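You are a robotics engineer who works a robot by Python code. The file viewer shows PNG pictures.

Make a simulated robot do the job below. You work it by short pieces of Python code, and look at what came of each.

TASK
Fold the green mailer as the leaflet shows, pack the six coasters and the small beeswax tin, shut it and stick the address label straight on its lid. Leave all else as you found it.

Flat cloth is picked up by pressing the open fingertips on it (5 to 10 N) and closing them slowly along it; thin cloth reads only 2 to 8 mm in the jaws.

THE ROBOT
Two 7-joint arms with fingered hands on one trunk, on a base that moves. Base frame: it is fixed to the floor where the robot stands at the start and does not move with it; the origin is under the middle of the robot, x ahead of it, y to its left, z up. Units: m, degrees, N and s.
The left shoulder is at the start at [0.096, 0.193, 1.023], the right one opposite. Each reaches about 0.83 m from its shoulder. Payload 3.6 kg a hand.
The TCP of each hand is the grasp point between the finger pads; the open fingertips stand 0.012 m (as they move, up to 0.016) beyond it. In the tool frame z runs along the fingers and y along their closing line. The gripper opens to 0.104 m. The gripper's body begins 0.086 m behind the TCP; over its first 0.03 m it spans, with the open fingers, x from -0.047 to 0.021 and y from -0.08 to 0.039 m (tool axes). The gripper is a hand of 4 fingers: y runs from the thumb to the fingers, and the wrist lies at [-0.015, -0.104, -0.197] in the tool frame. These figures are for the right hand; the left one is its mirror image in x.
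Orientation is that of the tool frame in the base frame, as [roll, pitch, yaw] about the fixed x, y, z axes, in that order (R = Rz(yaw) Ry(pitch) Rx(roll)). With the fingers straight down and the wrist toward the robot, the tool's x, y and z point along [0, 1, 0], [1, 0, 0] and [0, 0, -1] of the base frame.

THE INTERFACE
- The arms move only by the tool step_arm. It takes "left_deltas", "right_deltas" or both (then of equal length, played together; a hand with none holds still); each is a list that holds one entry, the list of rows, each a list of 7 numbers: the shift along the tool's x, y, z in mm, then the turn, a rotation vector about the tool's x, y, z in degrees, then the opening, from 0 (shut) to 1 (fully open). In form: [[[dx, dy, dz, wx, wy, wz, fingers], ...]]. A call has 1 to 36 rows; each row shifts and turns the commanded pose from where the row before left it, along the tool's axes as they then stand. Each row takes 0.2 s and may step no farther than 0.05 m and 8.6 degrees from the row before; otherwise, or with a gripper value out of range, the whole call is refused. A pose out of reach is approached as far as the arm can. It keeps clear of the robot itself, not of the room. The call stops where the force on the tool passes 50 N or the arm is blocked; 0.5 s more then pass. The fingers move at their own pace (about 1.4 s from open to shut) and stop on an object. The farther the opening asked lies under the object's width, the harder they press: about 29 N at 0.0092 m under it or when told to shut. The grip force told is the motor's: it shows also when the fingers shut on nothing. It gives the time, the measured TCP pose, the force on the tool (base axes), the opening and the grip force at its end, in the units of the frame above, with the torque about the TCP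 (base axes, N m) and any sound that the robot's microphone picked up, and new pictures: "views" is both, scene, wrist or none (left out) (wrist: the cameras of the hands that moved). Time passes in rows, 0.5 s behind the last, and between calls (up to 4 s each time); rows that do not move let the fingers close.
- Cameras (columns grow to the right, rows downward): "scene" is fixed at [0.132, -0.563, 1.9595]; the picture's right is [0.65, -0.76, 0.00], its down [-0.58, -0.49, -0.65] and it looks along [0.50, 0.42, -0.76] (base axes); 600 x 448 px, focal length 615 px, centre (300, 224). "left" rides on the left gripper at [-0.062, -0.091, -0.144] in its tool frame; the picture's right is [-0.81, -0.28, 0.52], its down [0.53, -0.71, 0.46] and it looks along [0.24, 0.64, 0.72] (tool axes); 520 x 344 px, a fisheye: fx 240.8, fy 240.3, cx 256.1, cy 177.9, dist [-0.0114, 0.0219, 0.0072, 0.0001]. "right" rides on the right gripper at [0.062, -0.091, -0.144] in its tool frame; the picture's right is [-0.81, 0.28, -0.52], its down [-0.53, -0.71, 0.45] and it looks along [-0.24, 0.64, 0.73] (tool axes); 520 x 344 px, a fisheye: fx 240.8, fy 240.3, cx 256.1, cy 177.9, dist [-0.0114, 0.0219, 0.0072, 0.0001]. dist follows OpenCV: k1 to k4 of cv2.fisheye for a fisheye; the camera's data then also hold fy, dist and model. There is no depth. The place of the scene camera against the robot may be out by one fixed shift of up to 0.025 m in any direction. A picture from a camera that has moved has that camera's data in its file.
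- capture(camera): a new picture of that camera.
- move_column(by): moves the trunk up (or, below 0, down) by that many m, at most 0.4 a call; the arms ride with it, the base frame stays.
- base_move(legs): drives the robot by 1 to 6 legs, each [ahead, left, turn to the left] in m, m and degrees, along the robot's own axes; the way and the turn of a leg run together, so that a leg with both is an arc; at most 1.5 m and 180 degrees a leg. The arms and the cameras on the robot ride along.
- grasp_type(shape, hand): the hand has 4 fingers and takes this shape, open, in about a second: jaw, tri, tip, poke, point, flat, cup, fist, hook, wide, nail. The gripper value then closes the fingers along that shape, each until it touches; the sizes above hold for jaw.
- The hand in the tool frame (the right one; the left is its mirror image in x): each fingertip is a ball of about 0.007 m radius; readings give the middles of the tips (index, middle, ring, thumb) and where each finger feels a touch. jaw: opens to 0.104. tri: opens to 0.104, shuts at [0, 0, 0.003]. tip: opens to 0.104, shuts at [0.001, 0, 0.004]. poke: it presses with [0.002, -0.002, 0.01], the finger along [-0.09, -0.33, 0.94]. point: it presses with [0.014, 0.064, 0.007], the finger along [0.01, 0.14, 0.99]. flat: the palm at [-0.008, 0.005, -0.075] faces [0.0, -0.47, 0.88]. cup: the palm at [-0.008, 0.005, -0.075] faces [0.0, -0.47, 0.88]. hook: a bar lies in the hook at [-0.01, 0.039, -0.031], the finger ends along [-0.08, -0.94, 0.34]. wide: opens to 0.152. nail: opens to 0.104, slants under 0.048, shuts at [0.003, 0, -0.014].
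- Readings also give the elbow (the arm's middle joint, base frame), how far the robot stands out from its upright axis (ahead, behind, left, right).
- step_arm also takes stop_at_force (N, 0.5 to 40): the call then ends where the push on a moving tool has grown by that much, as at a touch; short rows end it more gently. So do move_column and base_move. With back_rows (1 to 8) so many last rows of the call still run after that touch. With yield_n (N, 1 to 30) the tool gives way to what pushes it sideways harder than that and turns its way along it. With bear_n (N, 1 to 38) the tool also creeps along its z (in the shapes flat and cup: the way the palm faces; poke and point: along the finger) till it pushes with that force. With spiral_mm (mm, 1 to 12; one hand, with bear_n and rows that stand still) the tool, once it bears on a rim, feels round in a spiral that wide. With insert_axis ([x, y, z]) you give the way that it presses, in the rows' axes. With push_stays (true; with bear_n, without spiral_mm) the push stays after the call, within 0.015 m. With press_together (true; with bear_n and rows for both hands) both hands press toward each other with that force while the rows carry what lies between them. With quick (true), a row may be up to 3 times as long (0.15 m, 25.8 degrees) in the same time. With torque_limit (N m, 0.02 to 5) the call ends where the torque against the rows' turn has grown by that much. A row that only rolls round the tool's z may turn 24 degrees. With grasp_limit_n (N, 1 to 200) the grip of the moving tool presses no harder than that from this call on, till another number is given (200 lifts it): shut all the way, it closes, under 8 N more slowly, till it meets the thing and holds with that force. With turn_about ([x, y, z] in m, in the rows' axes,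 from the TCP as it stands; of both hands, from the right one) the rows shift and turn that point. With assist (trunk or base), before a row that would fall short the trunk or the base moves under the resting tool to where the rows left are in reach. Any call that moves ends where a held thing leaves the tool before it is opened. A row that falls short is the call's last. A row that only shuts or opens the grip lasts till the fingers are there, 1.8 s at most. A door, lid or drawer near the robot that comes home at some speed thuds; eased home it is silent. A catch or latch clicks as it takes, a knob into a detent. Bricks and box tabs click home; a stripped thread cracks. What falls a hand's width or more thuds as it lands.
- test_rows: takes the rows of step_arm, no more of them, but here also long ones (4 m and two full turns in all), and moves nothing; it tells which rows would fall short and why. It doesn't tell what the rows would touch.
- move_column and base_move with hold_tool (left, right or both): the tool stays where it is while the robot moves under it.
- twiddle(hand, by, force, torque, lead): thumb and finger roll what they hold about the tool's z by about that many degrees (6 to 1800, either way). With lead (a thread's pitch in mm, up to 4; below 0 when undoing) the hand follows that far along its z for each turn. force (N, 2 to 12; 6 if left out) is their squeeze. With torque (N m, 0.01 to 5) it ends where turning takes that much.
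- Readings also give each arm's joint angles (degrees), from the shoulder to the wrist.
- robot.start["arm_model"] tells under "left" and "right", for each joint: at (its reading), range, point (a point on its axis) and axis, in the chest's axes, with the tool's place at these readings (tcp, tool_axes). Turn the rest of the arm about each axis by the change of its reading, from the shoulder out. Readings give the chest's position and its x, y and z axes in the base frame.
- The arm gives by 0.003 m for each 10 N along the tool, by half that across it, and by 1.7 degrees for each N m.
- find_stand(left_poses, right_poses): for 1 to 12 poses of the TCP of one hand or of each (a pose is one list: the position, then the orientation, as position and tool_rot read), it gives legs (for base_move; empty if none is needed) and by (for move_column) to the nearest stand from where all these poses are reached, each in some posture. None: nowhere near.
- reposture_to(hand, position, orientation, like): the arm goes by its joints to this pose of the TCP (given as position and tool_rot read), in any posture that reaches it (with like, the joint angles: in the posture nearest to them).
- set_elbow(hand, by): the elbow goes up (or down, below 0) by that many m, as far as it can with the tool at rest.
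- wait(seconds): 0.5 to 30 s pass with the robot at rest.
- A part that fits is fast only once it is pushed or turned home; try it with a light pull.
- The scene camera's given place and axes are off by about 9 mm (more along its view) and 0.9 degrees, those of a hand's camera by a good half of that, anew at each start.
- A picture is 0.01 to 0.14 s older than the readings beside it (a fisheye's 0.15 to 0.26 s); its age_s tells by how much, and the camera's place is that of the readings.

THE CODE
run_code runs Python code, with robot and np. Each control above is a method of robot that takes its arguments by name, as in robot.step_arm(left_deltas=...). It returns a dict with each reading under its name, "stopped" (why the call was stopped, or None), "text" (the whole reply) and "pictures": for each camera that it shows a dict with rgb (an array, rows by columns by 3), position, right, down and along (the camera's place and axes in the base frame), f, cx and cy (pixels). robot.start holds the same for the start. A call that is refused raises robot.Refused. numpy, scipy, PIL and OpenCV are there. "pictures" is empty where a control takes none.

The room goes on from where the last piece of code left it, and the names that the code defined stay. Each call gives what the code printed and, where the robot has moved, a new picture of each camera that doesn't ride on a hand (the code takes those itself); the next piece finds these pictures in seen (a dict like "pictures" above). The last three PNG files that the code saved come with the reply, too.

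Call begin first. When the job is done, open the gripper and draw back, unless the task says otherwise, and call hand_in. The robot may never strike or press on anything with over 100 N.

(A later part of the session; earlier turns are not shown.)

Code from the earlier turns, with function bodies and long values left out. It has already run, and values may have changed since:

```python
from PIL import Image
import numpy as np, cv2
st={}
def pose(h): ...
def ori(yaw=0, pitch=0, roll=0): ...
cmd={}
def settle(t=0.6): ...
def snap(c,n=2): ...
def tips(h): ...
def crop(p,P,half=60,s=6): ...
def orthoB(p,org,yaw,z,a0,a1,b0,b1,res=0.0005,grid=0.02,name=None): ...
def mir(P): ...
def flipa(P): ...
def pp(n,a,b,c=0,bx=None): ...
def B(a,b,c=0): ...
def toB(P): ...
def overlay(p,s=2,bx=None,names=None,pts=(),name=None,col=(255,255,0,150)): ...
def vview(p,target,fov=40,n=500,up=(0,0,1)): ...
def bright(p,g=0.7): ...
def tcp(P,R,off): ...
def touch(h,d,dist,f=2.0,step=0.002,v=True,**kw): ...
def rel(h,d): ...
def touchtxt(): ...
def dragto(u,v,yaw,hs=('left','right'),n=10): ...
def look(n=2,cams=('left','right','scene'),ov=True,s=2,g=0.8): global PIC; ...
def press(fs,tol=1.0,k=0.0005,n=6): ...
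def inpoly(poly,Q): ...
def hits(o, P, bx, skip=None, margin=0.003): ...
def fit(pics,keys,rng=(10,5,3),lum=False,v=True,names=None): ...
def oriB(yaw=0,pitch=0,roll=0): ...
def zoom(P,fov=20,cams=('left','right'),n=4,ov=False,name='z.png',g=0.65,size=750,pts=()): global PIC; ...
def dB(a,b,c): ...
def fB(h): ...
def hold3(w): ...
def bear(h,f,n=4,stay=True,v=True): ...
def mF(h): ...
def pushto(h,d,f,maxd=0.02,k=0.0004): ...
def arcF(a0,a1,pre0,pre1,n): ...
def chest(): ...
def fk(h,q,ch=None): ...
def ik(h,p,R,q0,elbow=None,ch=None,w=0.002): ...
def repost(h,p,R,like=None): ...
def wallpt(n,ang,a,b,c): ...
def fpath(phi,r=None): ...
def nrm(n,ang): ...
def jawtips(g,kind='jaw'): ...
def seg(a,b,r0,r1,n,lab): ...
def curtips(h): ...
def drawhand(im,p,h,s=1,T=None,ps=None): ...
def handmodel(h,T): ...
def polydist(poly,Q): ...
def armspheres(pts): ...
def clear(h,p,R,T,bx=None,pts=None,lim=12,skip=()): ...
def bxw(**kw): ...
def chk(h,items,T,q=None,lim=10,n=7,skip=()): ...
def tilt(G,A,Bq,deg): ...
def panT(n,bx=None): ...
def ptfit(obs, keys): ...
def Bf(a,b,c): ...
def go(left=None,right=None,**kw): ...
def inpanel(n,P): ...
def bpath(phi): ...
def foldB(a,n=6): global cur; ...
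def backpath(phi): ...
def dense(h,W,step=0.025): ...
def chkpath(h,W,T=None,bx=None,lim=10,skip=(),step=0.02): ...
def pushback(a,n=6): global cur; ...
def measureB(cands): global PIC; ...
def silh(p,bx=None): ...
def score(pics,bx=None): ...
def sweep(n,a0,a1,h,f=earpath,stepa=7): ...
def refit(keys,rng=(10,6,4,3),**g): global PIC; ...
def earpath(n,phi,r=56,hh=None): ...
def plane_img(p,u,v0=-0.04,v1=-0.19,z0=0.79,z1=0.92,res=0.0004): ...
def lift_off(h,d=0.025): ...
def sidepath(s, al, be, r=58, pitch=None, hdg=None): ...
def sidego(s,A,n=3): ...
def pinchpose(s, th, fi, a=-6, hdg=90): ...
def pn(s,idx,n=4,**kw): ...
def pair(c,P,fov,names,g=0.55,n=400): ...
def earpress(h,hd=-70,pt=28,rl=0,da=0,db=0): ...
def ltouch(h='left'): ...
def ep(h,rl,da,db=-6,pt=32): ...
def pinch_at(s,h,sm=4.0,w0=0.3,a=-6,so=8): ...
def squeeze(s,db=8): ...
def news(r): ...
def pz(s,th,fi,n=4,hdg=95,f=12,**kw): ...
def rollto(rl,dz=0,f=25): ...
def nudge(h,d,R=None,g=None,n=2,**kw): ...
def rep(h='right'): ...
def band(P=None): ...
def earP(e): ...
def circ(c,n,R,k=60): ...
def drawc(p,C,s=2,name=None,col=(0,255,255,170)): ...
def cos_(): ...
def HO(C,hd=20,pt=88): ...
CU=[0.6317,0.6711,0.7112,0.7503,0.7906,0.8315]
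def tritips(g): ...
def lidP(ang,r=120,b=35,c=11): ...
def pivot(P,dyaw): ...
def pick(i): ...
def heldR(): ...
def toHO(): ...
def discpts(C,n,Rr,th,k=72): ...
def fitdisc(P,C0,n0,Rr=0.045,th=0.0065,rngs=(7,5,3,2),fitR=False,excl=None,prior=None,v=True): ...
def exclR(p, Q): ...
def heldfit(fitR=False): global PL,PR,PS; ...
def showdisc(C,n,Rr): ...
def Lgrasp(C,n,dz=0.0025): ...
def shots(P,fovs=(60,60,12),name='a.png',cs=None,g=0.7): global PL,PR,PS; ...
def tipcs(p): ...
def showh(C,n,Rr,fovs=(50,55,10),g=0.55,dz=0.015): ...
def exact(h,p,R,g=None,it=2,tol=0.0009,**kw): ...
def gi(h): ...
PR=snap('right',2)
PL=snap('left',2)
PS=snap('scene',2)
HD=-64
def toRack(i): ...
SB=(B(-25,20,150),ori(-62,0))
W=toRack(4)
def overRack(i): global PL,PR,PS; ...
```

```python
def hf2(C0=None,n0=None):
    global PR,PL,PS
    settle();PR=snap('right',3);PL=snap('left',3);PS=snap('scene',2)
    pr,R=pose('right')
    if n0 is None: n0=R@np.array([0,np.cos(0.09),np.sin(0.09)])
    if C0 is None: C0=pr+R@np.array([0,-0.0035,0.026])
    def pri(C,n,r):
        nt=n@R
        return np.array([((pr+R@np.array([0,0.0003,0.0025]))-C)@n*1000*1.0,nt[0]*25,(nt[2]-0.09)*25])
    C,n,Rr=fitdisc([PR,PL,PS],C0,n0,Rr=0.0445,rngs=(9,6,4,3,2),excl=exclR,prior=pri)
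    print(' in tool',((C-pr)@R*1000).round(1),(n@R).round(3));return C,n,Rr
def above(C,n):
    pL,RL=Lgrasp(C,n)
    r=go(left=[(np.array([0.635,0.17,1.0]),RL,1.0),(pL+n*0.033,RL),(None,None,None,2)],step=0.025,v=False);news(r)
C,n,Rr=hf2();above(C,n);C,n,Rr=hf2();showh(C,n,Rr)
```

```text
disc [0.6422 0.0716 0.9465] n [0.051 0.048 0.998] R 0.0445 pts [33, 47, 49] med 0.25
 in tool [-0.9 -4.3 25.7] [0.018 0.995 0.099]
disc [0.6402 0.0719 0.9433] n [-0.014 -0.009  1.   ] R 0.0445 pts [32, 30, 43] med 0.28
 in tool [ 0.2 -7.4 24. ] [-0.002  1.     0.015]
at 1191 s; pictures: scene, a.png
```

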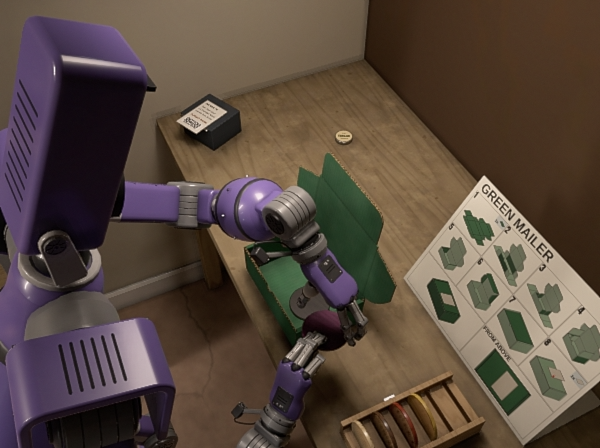

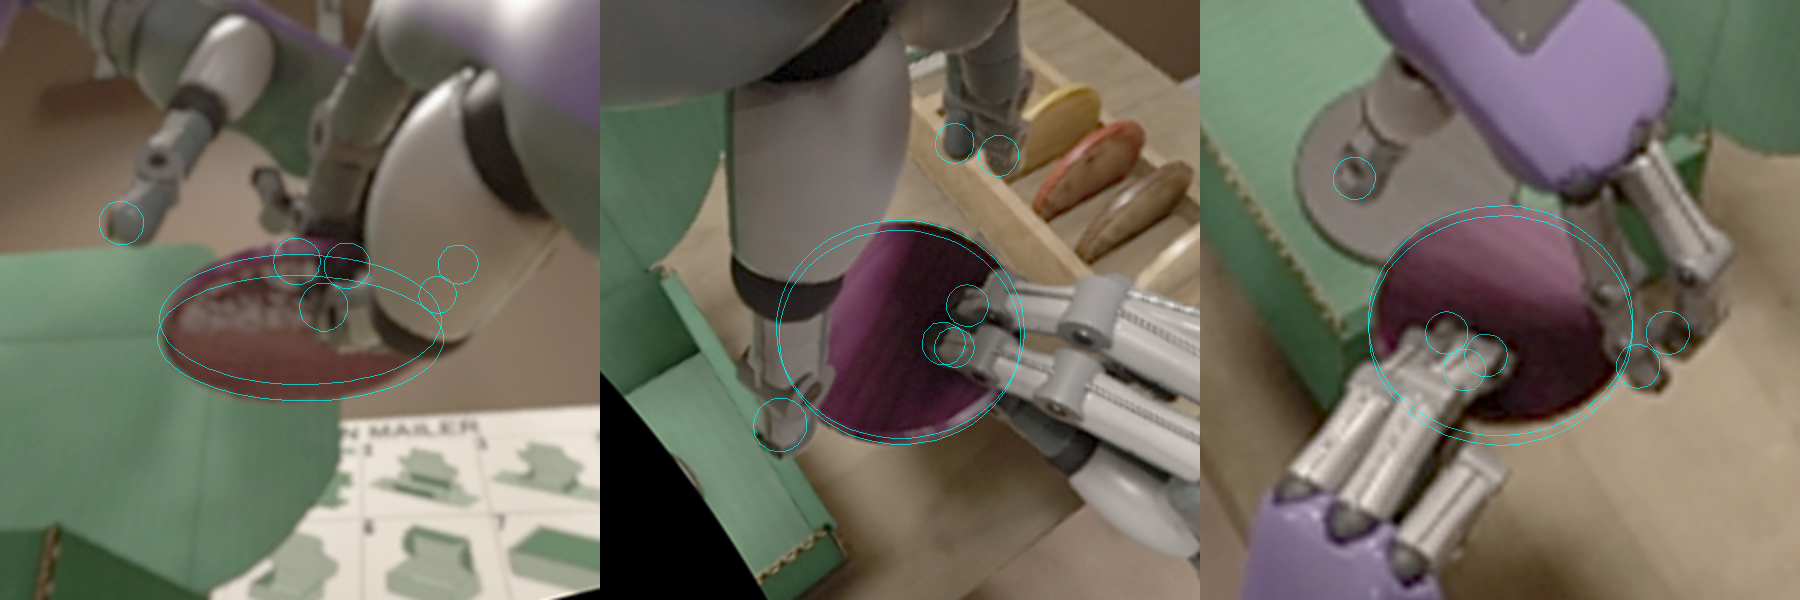

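```python
def take(C,n,dz=0.0015):
    global PR,PL,PS
    pL,RL=Lgrasp(C,n,dz)
    exact('left',pL+n*0.022,RL,it=1)
    r=go(left=[(pL,RL),(None,None,None,2)],step=0.005,stop_at_force=3.5,v=False);news(r)
    if r['stopped'] or r.get('left_touch'): print('touch on way',r.get('left_touch'),pose('left')[0]-pL);return False
    print('err',exact('left',pL,RL)[1].round(1))
    r=go(left=[(None,None,0.6,4),(None,None,None,4)],v=False,grasp_limit_n=12);news(r);gi('left')
    t=r.get('left_touch') or [None]*4
    ok=all(t[k] is not None and -0.006<t[k][2]<0.004 for k in (0,1,3)) and 0.082<st['left_gripper_width']<0.094
    if not ok: print('NOT OK');return False
    r=go(right=[(None,None,0.17,3),(None,None,None,4)],v=False);news(r)
    r=go(left=[(None,None,None,4)],right=[(None,None,None,4)],v=False);gi('left');gi('right')
    t=r.get('left_touch') or [None]*4
    ok=all(t[k] is not None and -0.006<t[k][2]<0.004 for k in (0,1,3)) and not r.get('right_touch')
    return ok
C=np.array([0.6418,0.072,0.9463]);n=np.array([0.05,0.025,1]);n/=np.linalg.norm(n)
ok=take(C,n);print(ok)
settle();PR=snap('right',2);PL=snap('left',2);PS=snap('scene',2);showh(C,n,Rr,dz=0)
```

```text
err [-1.  -0.2 -0.6]
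left w 86.4 gf 12.1 F [-0.2  2.1 -0.1] [[-9.3, 49.2, 4.5], [8.7, 46.4, 3.2], [0.8, -50.7, 3.7]] [[-0.0079, 0.0441, -0.0003], [0.0084, 0.0436, 0.0], None, [0.0003, -0.0458, -0.0014]]
left w 84.9 gf 11.9 F [-0.4 -0.3  0.4] [[-8.9, 49.8, 3.9], [9.3, 47.7, 3.9], [1.6, -48.4, 3.1]] [[-0.0078, 0.0458, -0.001], [0.0084, 0.0461, -0.0013], None, [0.0, -0.0428, -0.0005]]
right w 17.7 gf 0.2 F [0.  0.8 0.4] [[8.2, 14.5, 3.6], [-8.8, 15.0, 2.6], [-0.6, -16.3, 2.6]] None
True
at 1202 s; pictures: scene, a.png
```

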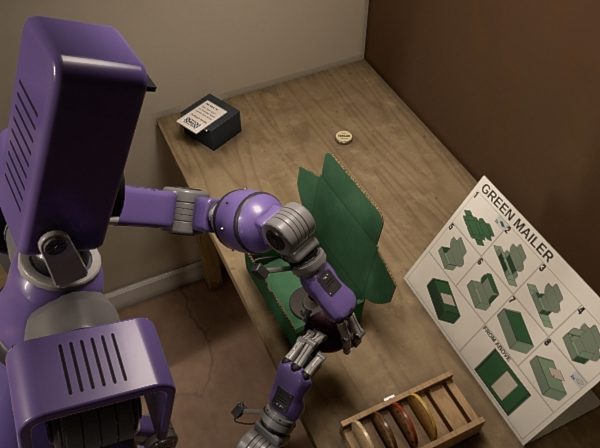

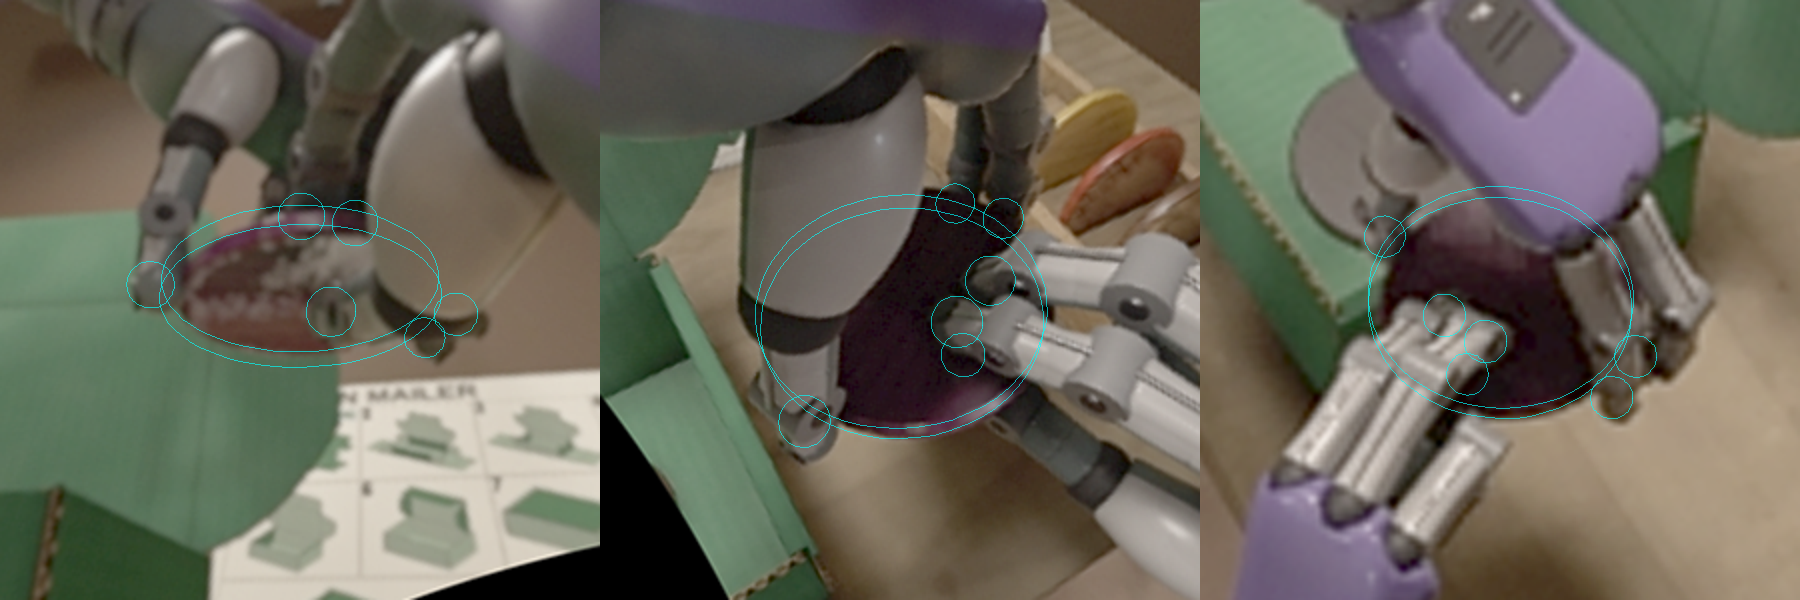

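```python
def put(k,ab=(0.5,-28.5)):
    pr,Rr_=cmd['right']
    r=go(right=[(pr-Rr_[:,2]*0.045,None),(None,None,None,2)],step=0.01,v=False,stop_at_force=3);news(r)
    r=go(left=[(None,None,None,2)],v=False)
    t=r.get('left_touch') or [None]*4
    if not all(t[j] is not None and -0.006<t[j][2]<0.005 for j in (0,1,3)): gi('left');print('GRIP?');return False
    top=1.5+6.5*k
    W=[(B(*ab,140),ori(HD,0)),(B(*ab,top+32),None),(None,None,None,2)]
    r=go(left=W,step=0.015,ang=4,stop_at_force=5,v=False);news(r)
    if r['stopped']: return False
    print(exact('left',B(*ab,top+20),ori(HD,0))[1].round(1))
    r=touch('left',[0,0,-1],0.0145,f=2.8,step=0.0012,v=False);r2=go(left=[(None,None,None,3)],v=False);gi('left');c=toB(pose('left')[0]);print('stopped',bool(r['stopped']),c.round(1),'above top',round(c[2]-top,1))
    if c[2]-top>14.5: print('too high');return False
    r=go(left=[(cmd['left'][0]+[0,0,0.0006],None,1.0,3),(None,None,None,4)],v=False);news(r)
    r=go(left=[(B(*ab,top+50),None),(B(-25,20,150),ori(-62,0)),(None,None,None,2)],step=0.012,v=False,stop_at_force=5);news(r)
    shots(B(*ab,top),fovs=(50,40,12),cs=[circ(B(*ab,top+6.5),np.array([0,0,1.]),0.045)],name='b.png');return True
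print(put(1))
```

```text
[-0.3  0.2  0.7]
left w 84.9 gf 11.8 F [-0.6  0.1  0.6] [[-8.6, 49.5, 4.0], [8.9, 47.5, 4.3], [1.6, -48.4, 3.1]] [[-0.0086, 0.0442, -0.0018], [0.0084, 0.0447, 0.0003], None, [0.0009, -0.0436, -0.0013]]
stopped True [  0.2 -28.3  18.8] above top 10.8
True
at 1230 s; pictures: scene, b.png
```

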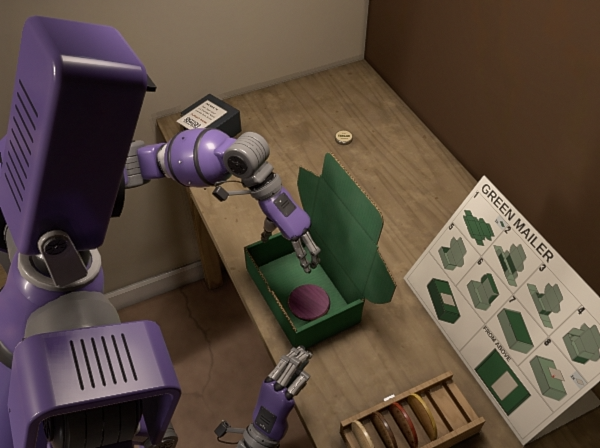

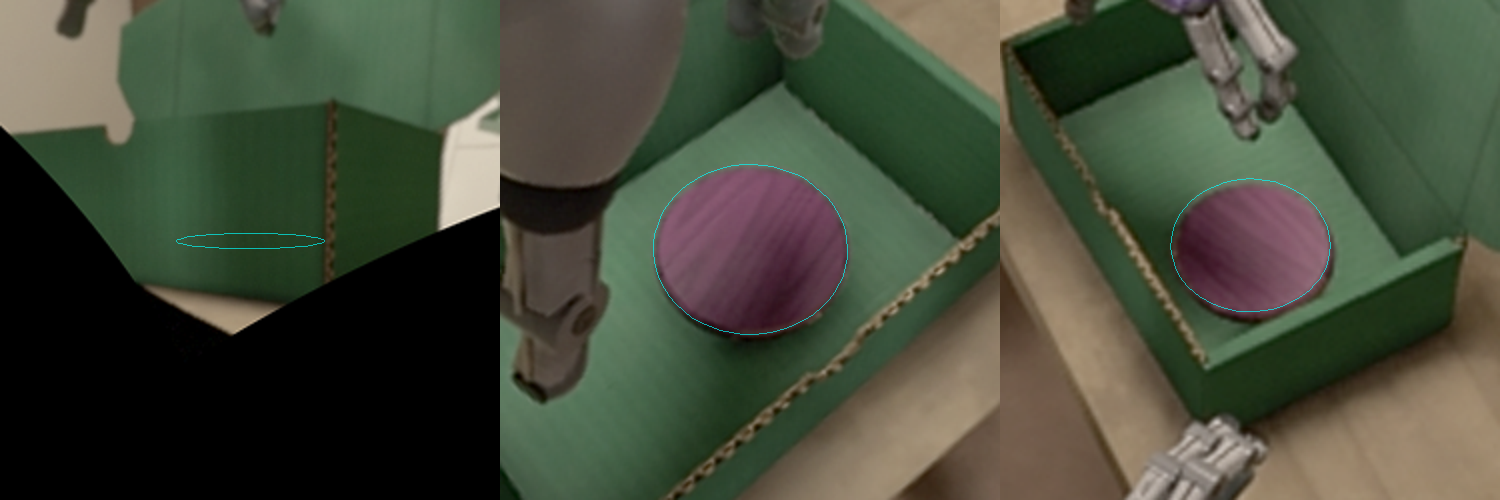

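```python
def fetch(i):
    global C,n,Rr
    overRack(i);Image.open('a.png').save('b.png')
    if pick(i):
        r=go(right=toHO(),step=0.02,ang=6,v=False);news(r);gi('right')
        C,n,Rr=hf2();showh(C,n,Rr,fovs=(50,20,10),dz=0);return True
fetch(3)
```

```text
[-0.476  -0.5686 -0.3   ]
down None None
grip [-0.4 -0.2 -0. ] 18.4 [[8.3, 10.1, 3.0], [-8.9, 9.9, 2.4], [1.3, -7.0, 1.0]] [[0.0083, 0.0043, 0.0032], [-0.0081, 0.0048, 0.0025], None, [0.0009, -0.0025, 0.0013]]
lift [-0.  -0.5 -0. ] None [[8.3, 10.1, 3.0], [-8.9, 9.9, 2.4], [1.3, -7.0, 1.0]]
right w 7.9 gf 18.1 F [0.  0.4 0.1] [[8.3, 10.1, 3.0], [-8.6, 10.0, 3.0], [0.6, -5.6, 0.8]] [[0.0085, 0.0055, 0.0034], [-0.0097, 0.0065, 0.0022], None, [0.0015, -0.0007, 0.0025]]
disc [0.6414 0.0731 0.948 ] n [0.086 0.008 0.996] R 0.0445 pts [33, 48, 49] med 0.27
 in tool [-1.  -1.9 26.7] [-0.035  0.993  0.112]
at 1250 s; pictures: scene, b.png, a.png
```

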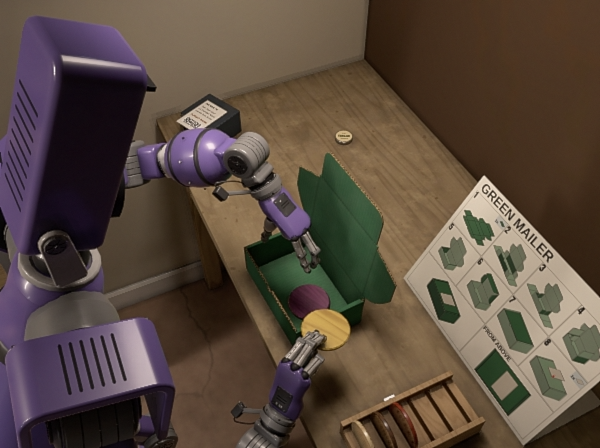

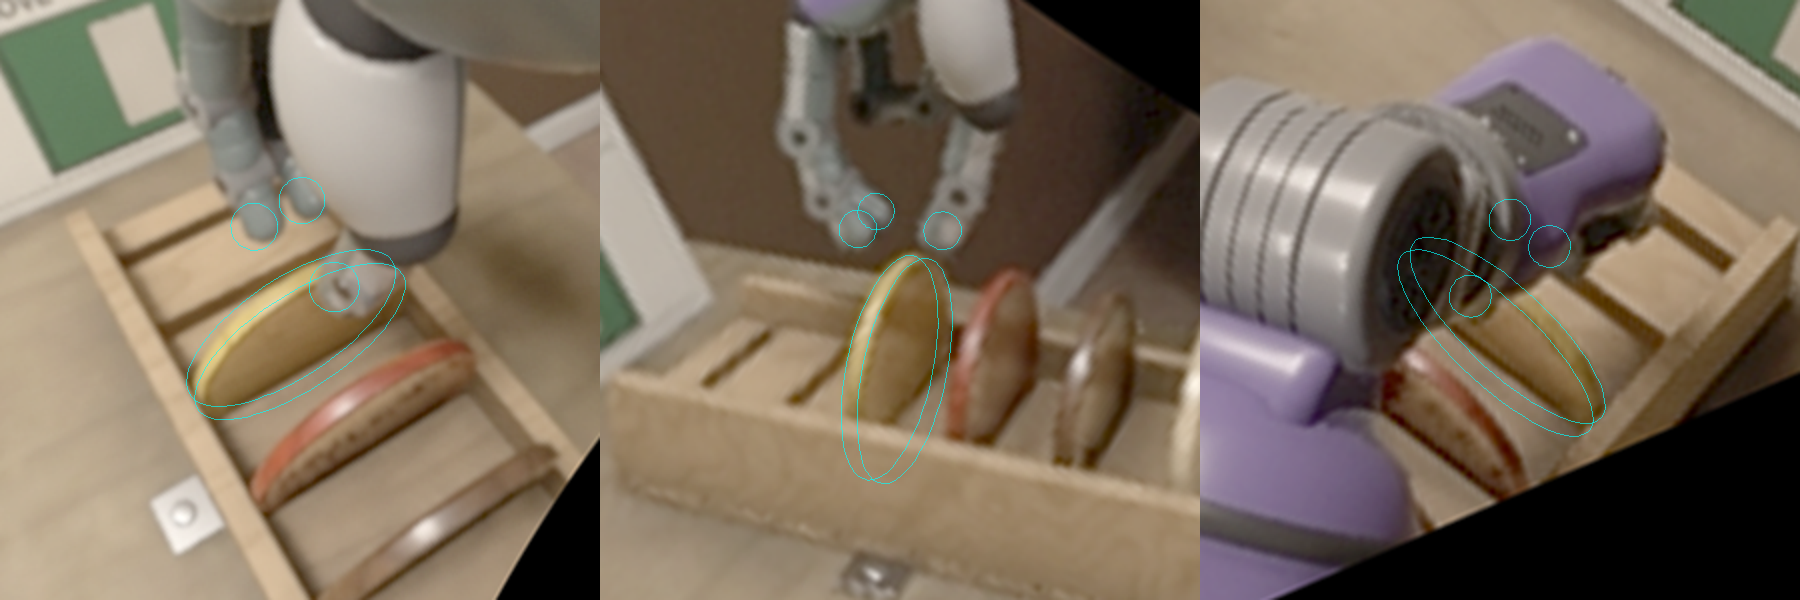

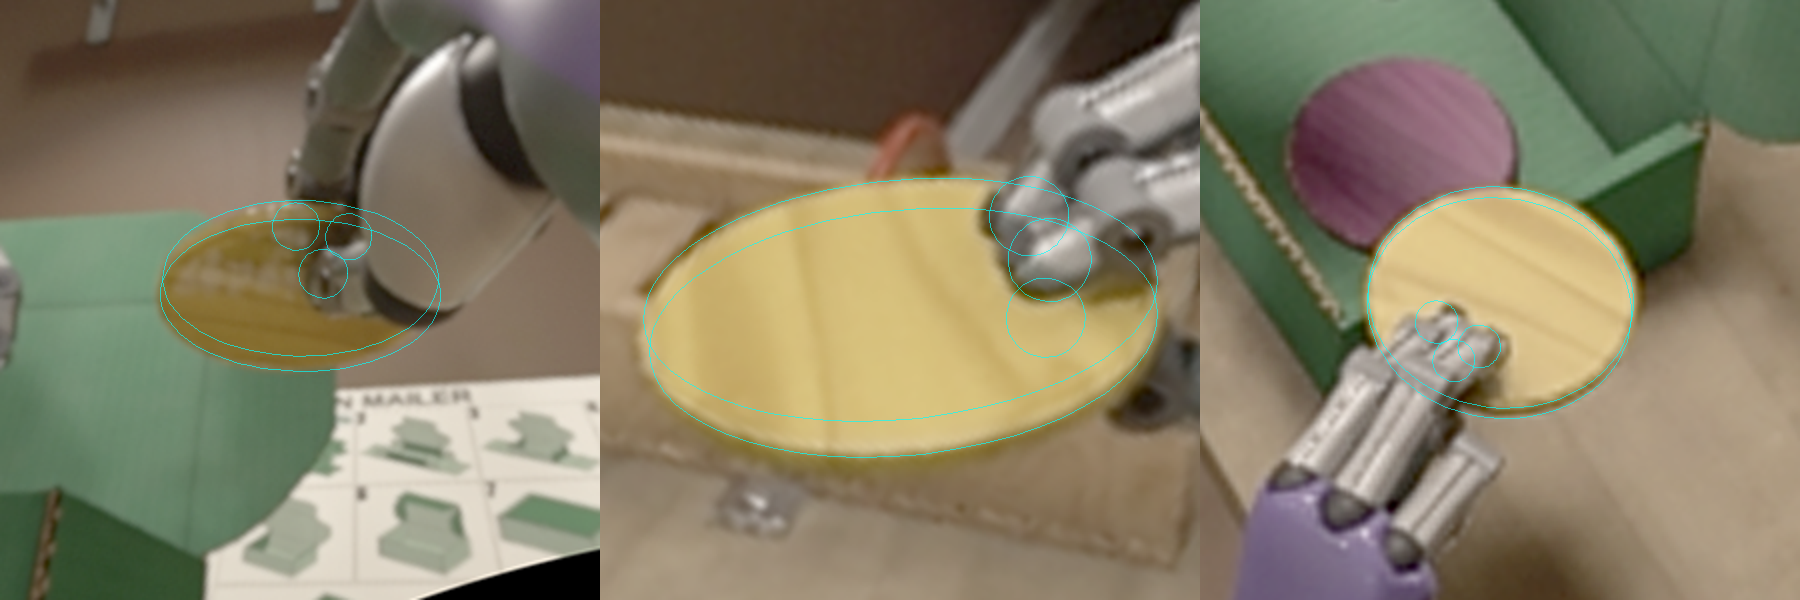

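```python
def blend(C,n):
    n=0.6*n+0.4*np.array([0.055,0.01,1]);return C+np.array([0,0,-0.0005]),n/np.linalg.norm(n)
def deliver(k):
    global C,n
    C,n=blend(C,n);above(C,n)
    ok=take(C,n);print('take',ok)
    if ok: print('put',put(k))
    else: shots(C)
deliver(2)
```

```text
err [-1.2 -0.1 -0.1]
left w 84.5 gf 11.3 F [-0.3  2.   0.1] [[-9.1, 48.6, 3.7], [9.2, 48.7, 4.8], [1.2, -49.9, 3.1]] [[-0.0079, 0.0437, 0.0018], [0.0075, 0.0438, 0.0009], None, [-0.0001, -0.0449, -0.0013]]
left w 84.3 gf 12.0 F [ 0.   0.4 -0.9] [[-8.7, 49.1, 4.5], [9.1, 48.8, 4.5], [1.2, -49.9, 3.1]] [[-0.0077, 0.0433, 0.0016], [0.0079, 0.0449, 0.0001], None, [-0.0006, -0.0437, -0.0009]]
right w 17.4 gf 0.1 F [-0.4  0.6 -0.3] [[9.7, 15.2, 3.8], [-9.1, 16.3, 3.7], [-0.1, -17.7, 2.8]] None
take True
[-0.2  0.3  0.1]
left w 86.8 gf 12.0 F [0.7 0.3 1.5] [[-9.4, 49.3, 3.8], [9.3, 47.8, 3.7], [1.1, -50.7, 3.4]] [[-0.0069, 0.0441, 0.0002], [0.0081, 0.0445, 0.0003], None, [0.0004, -0.0436, -0.0021]]
stopped True [ -1.5 -30.1  23.9] above top 9.4
put True
at 1291 s; pictures: scene, b.png
```

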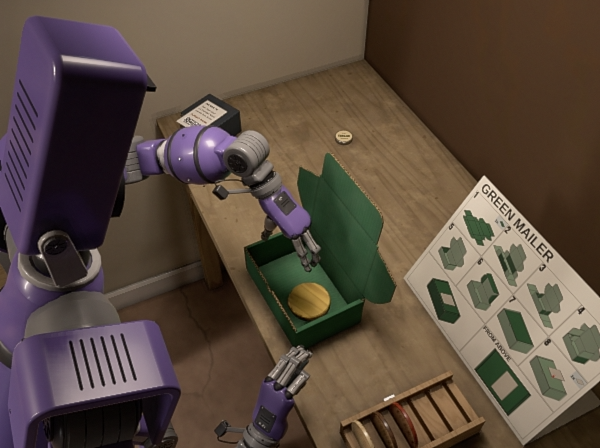

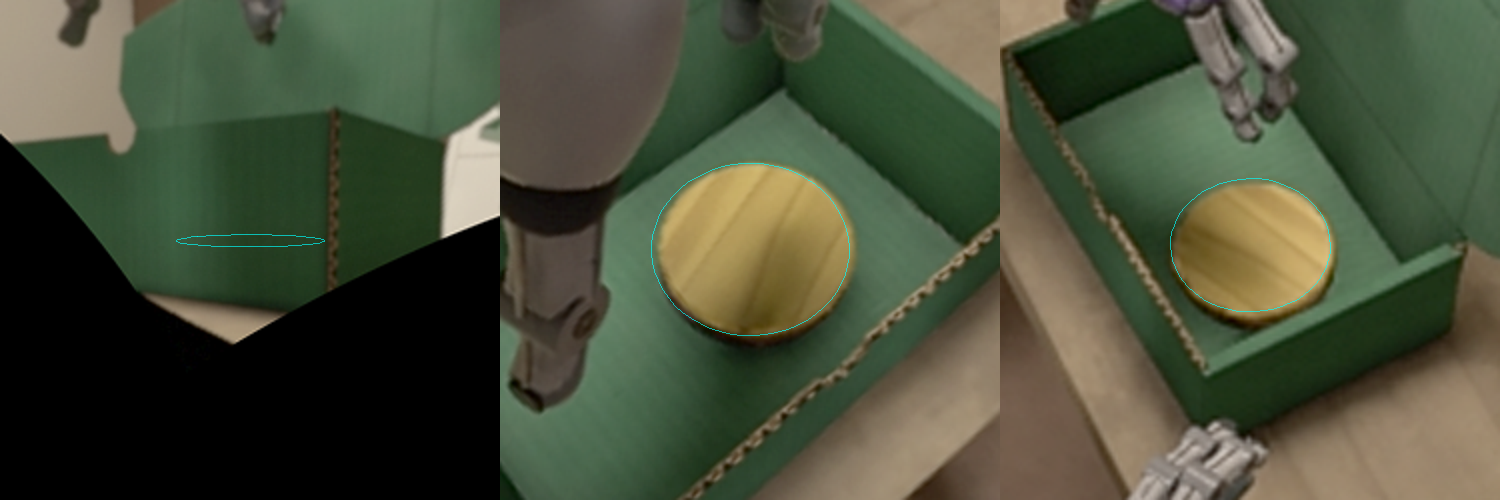

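```python
for i in (2,1,0): chkpath('right',toRack(i),lim=3)
r=go(right=toRack(2),test=True)
if 'every row is in reach' in r['text']: fetch(2)
```

```text
n 20 ikerr 0 elb v -0.24..-0.18 [ 41  35 -11 114  28 -86  22] []
n 20 ikerr 0 elb v -0.25..-0.18 [ 33  37  -8 123  28 -87  25] []
n 20 ikerr 0 elb v -0.26..-0.18 [ 25  39  -4 131  29 -88  27] []
every row is in reach
right fingertips at the last pose, as now bent (base frame): [[0.619, -0.396, 0.911], [0.611, -0.412, 0.911], [0.584, -0.417, 0.971], [0.585, -0.391, 0.912]]
[ 1.8519  1.0258 -0.1   ]
down None None
grip [-1.   0.2  0.1] 18.0 [[8.3, 8.1, 2.9], [-9.2, 7.9, 3.3], [-0.3, -7.3, 2.2]] [[0.0086, 0.0045, 0.0031], [-0.0092, 0.0043, 0.0035], None, [-0.0003, -0.0025, 0.0019]]
lift [-0.1 -0.  -0.4] None [[8.3, 8.1, 2.9], [-9.2, 7.9, 3.3], [-0.3, -7.3, 2.2]]
right w 6.6 gf 18.3 F [-0.4 -0.7 -1.3] [[8.3, 8.1, 2.9], [-8.6, 8.3, 3.6], [-0.3, -7.3, 2.2]] [[0.0082, 0.0045, 0.0032], [-0.0077, 0.0037, 0.0027], None, [0.0006, -0.0028, 0.0022]]
disc [0.6429 0.0717 0.9499] n [0.057 0.051 0.997] R 0.0445 pts [32, 45, 49] med 0.28
 in tool [-2.5 -0.2 25.3] [0.021 0.994 0.107]
at 1313 s; pictures: scene, b.png, a.png
```

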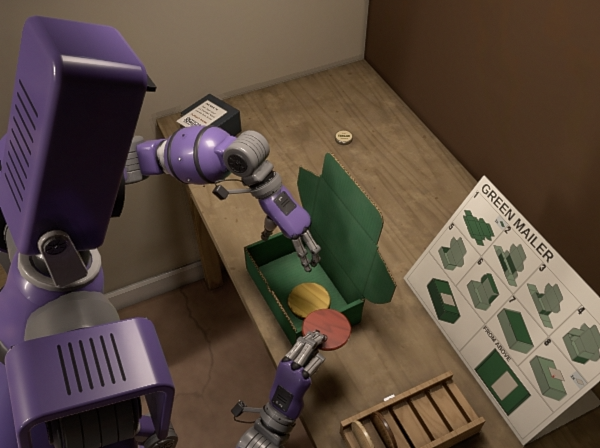

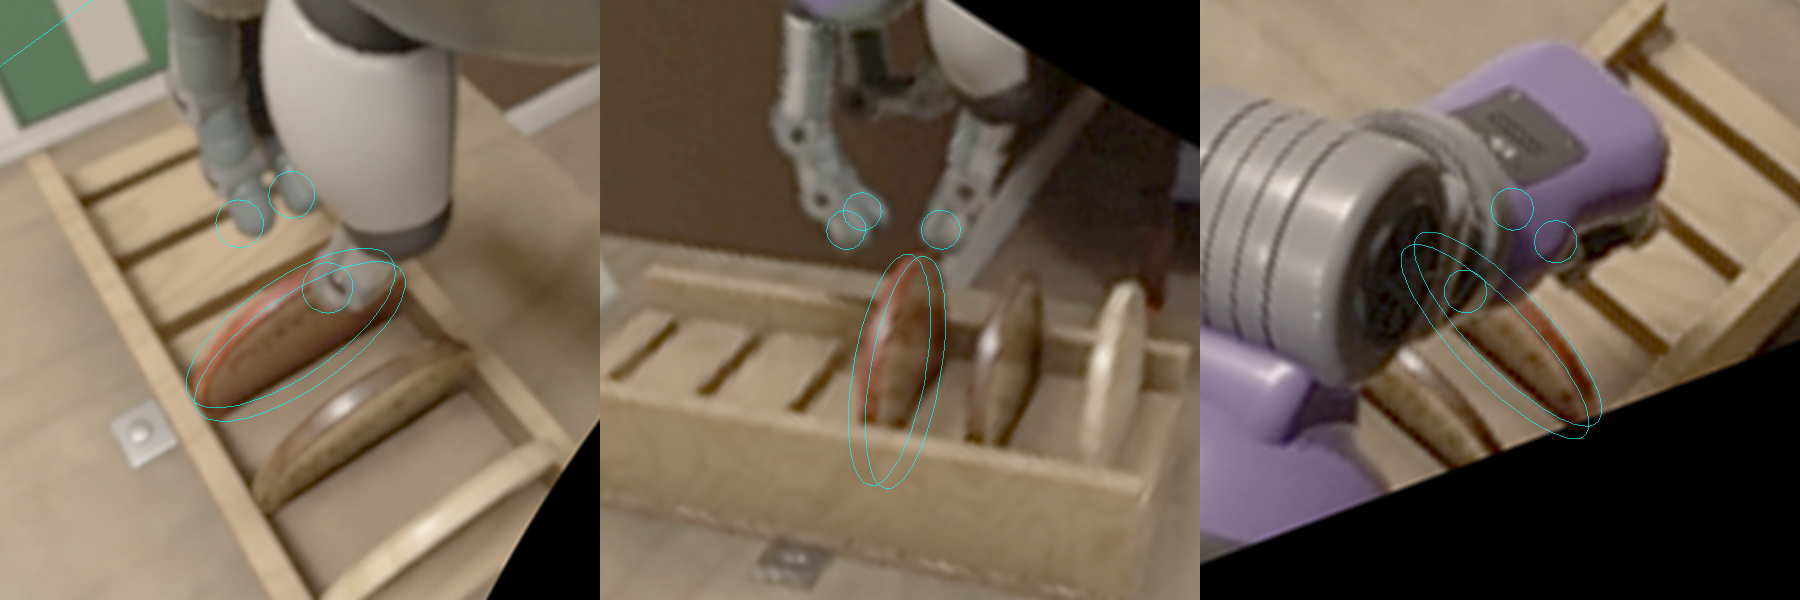

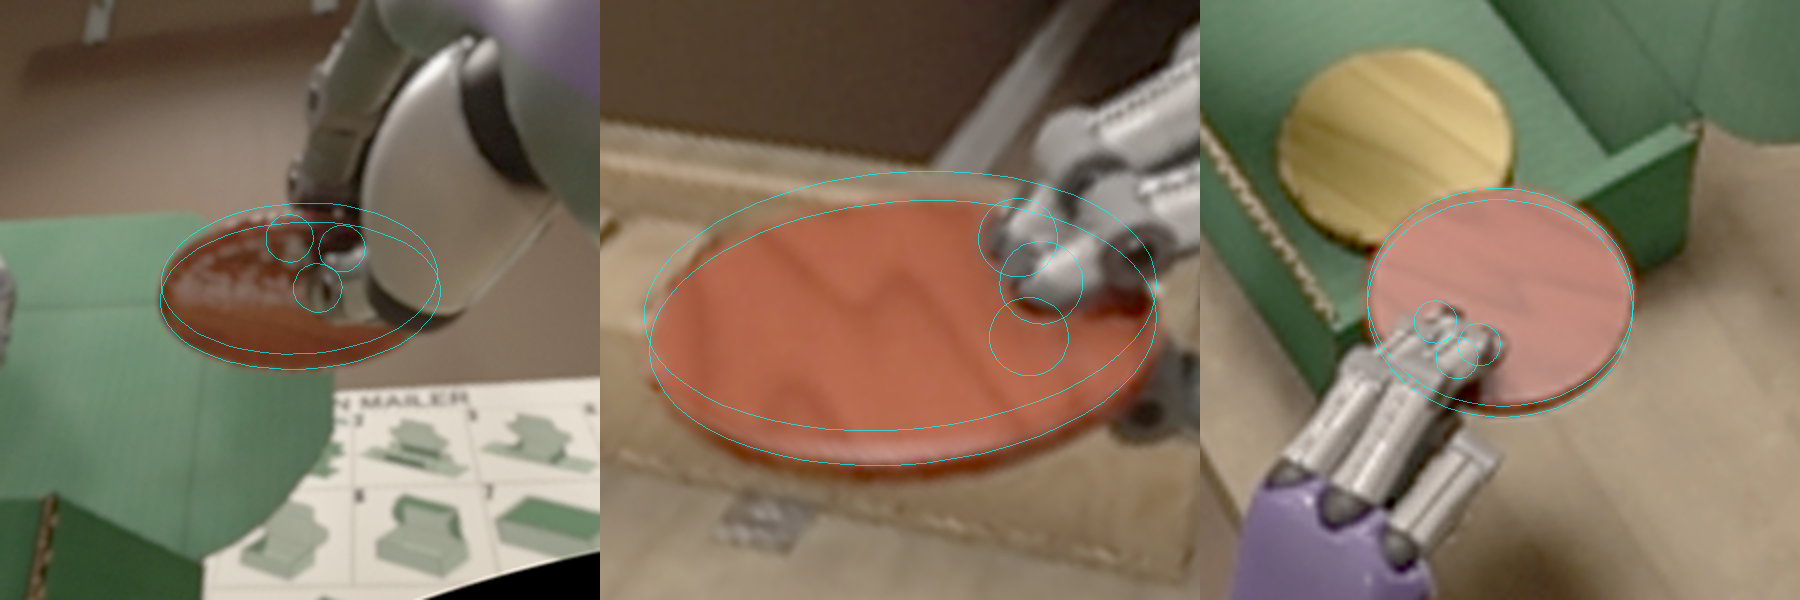

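```python
C=np.array([0.6422,0.0725,0.9470]);n=np.array([0.055,0.025,1.]);deliver(3)
```

```text
err [-0.1  0.3  0.1]
left w 90.9 gf 12.4 F [-0.   3.2 -0.8] [[-8.2, 49.0, 4.0], [9.2, 48.3, 5.3], [0.6, -51.2, 4.1]] [[-0.0074, 0.0441, -0.0017], [0.0077, 0.0443, 0.0025], None, [0.0012, -0.0451, -0.0046]]
left w 88.1 gf 11.7 F [-0.1 -0.5  0.2] [[-8.7, 49.0, 3.6], [9.2, 48.3, 5.3], [2.1, -50.6, 4.0]] [[-0.0069, 0.0456, 0.0], [0.0082, 0.0447, 0.0015], None, [0.0006, -0.0436, -0.0042]]
right w 16.9 gf 0.0 F [-0.6 -0.2  0.1] [[8.8, 15.8, 4.1], [-7.8, 16.1, 4.0], [-1.3, -17.8, 3.2]] None
take True
[-1.1 -1.4 -0.6]
left w 86.7 gf 12.1 F [0.8 0.6 2. ] [[-8.1, 48.2, 4.2], [9.0, 48.6, 5.6], [0.9, -50.0, 2.1]] [[-0.0066, 0.044, 0.0], [0.0066, 0.0426, 0.0048], None, [0.0002, -0.0445, -0.0029]]
stopped True [ -0.6 -29.1  29.8] above top 8.8
put True
at 1353 s; pictures: scene, b.png
```

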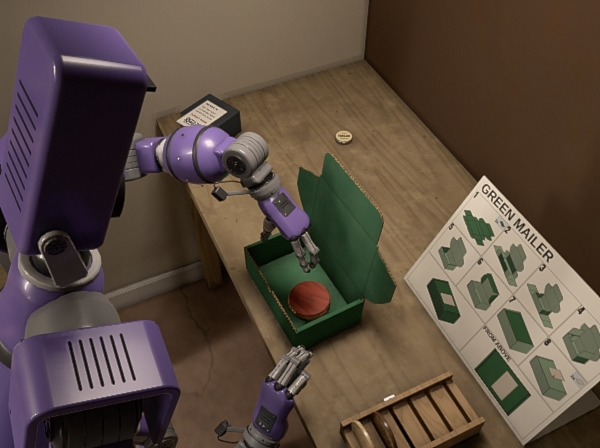

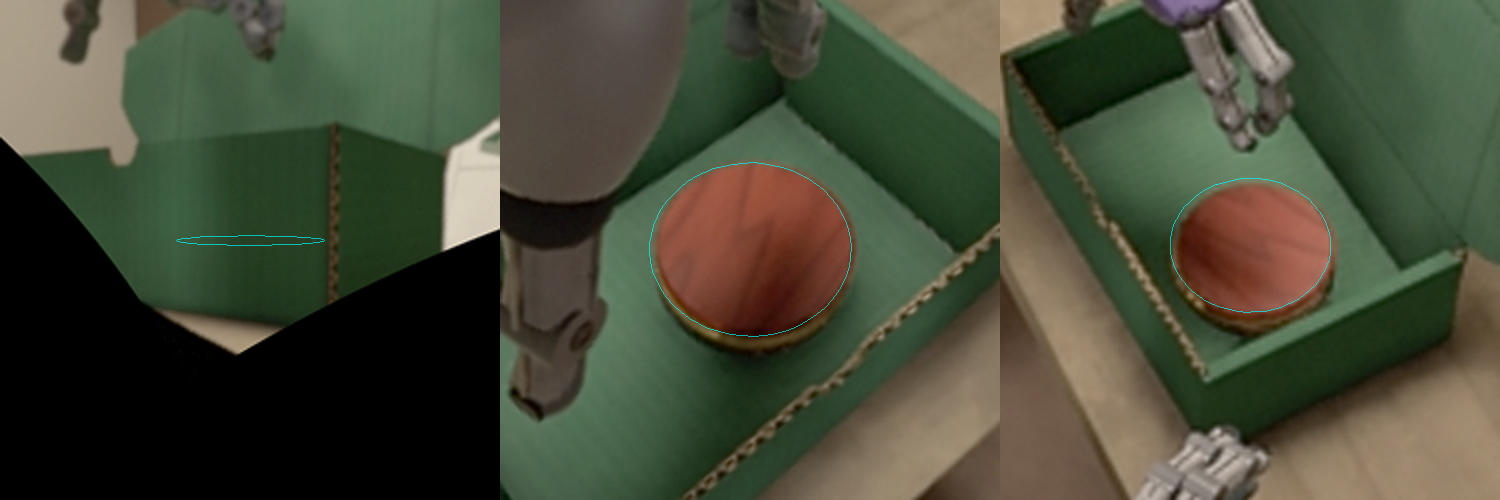

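```python
r=go(right=toRack(1),test=True)
if 'every row is in reach' in r['text']: fetch(1)
```

```text
every row is in reach
right fingertips at the last pose, as now bent (base frame): [[0.581, -0.381, 0.912], [0.574, -0.397, 0.912], [0.546, -0.403, 0.971], [0.547, -0.376, 0.913]]
[0.2246 0.4718 1.4   ]
down None None
grip [-0.6 -0.1 -0. ] 18.0 [[8.3, 9.0, 3.0], [-9.0, 10.0, 3.5], [-0.3, -7.2, 0.5]] [[0.0083, 0.0051, 0.002], [-0.008, 0.0054, 0.0032], None, [-0.0002, -0.0017, 0.0007]]
lift [0.4 0.2 0. ] None [[8.3, 9.0, 3.0], [-8.6, 8.5, 3.3], [-0.3, -7.2, 0.5]]
right w 9.0 gf 18.4 F [-0.1  0.6 -0.3] [[8.3, 9.0, 3.0], [-8.6, 8.5, 3.3], [-0.3, -7.2, 0.5]] [[0.0085, 0.0055, 0.003], [-0.0095, 0.0042, 0.0026], None, [-0.0005, -0.0017, 0.0016]]
disc [0.6391 0.0703 0.9476] n [0.055 0.001 0.999] R 0.0445 pts [32, 41, 48] med 0.21
 in tool [-2.7 -2.  24.6] [-0.02   0.996  0.082]
at 1375 s; pictures: scene, b.png, a.png
```

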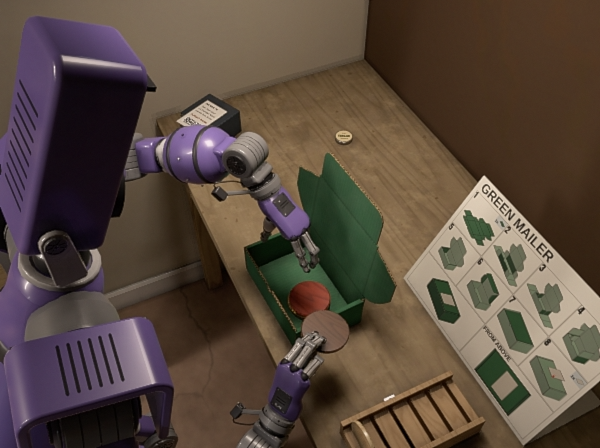

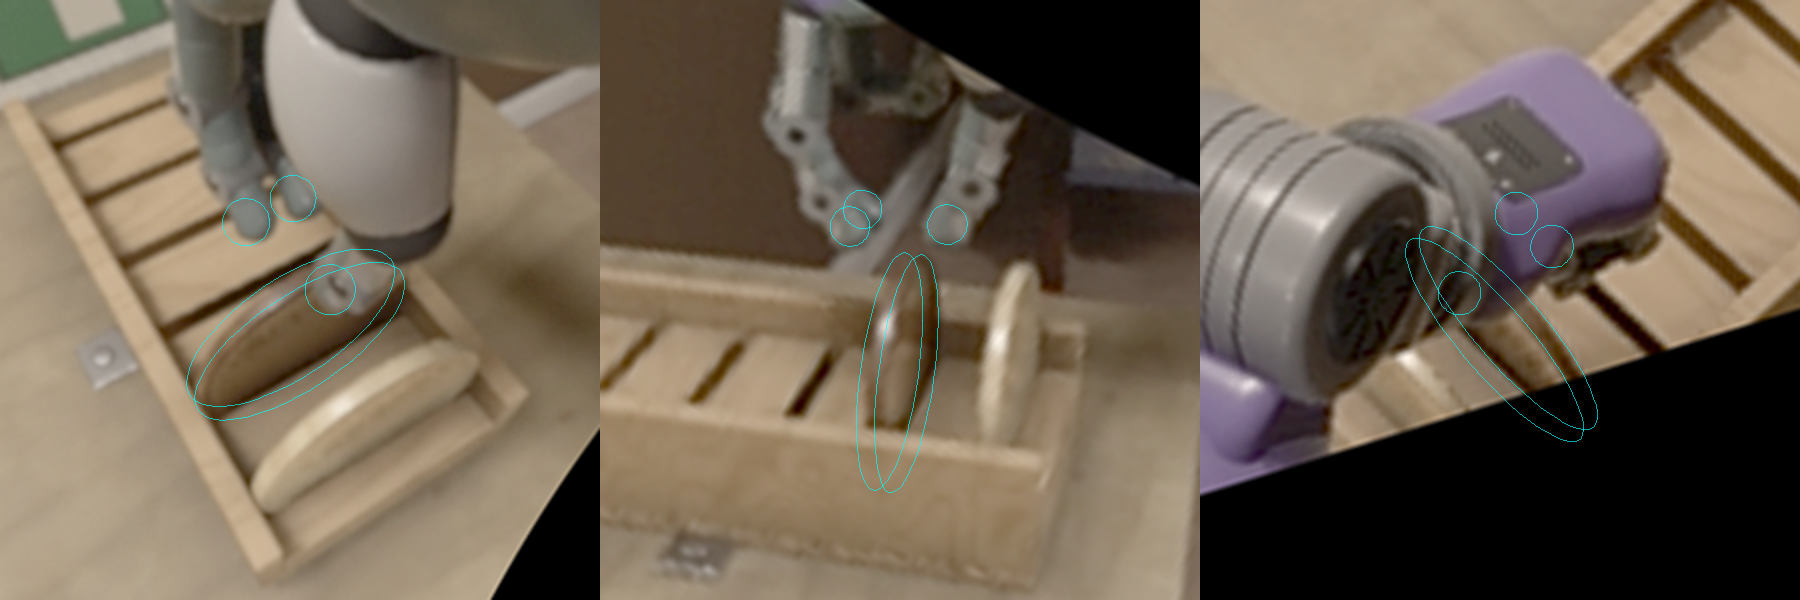

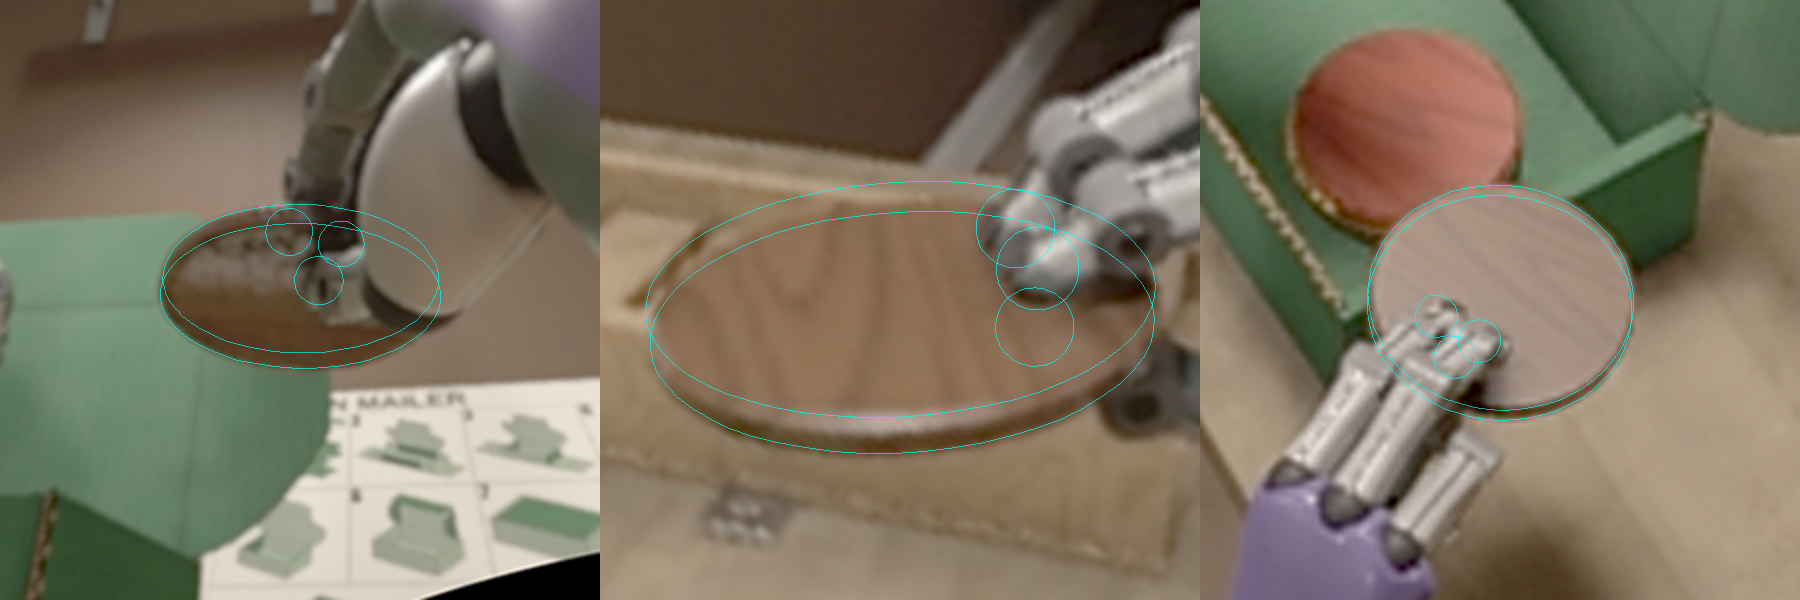

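```python
C=np.array([0.6398,0.0706,0.9470]);n=np.array([0.06,-0.025,1.]);deliver(4)
```

```text
err [-0.5  0.1  0.2]
left w 91.2 gf 11.4 F [-1.   2.   0.4] [[-8.1, 51.2, 4.6], [9.6, 47.9, 3.5], [1.1, -52.6, 2.6]] [[-0.008, 0.0431, -0.0037], [0.0077, 0.0417, 0.0035], None, [0.0005, -0.0463, -0.0039]]
left w 91.7 gf 12.0 F [-0.1 -0.  -0.2] [[-8.1, 51.2, 4.6], [8.8, 48.7, 4.6], [0.6, -52.0, 3.4]] [[-0.0076, 0.0445, -0.0019], [0.0084, 0.0434, 0.0036], None, [0.0001, -0.0455, -0.004]]
right w 16.6 gf 0.1 F [-0.2 -0.1 -0.1] [[9.0, 15.4, 4.6], [-8.8, 15.9, 3.6], [-0.6, -16.8, 3.7]] None
take True
[ 0.1  0.6 -0.3]
left w 88.6 gf 12.5 F [0.7 0.5 1.3] [[-8.8, 51.1, 5.2], [8.5, 49.2, 5.2], [1.2, -48.5, 4.1]] [[-0.0095, 0.0454, -0.0041], [0.0081, 0.045, 0.0038], None, [0.0005, -0.044, -0.0004]]
stopped False [ -0.9 -27.1  33.7] above top 6.2
put True
at 1415 s; pictures: scene, b.png
```

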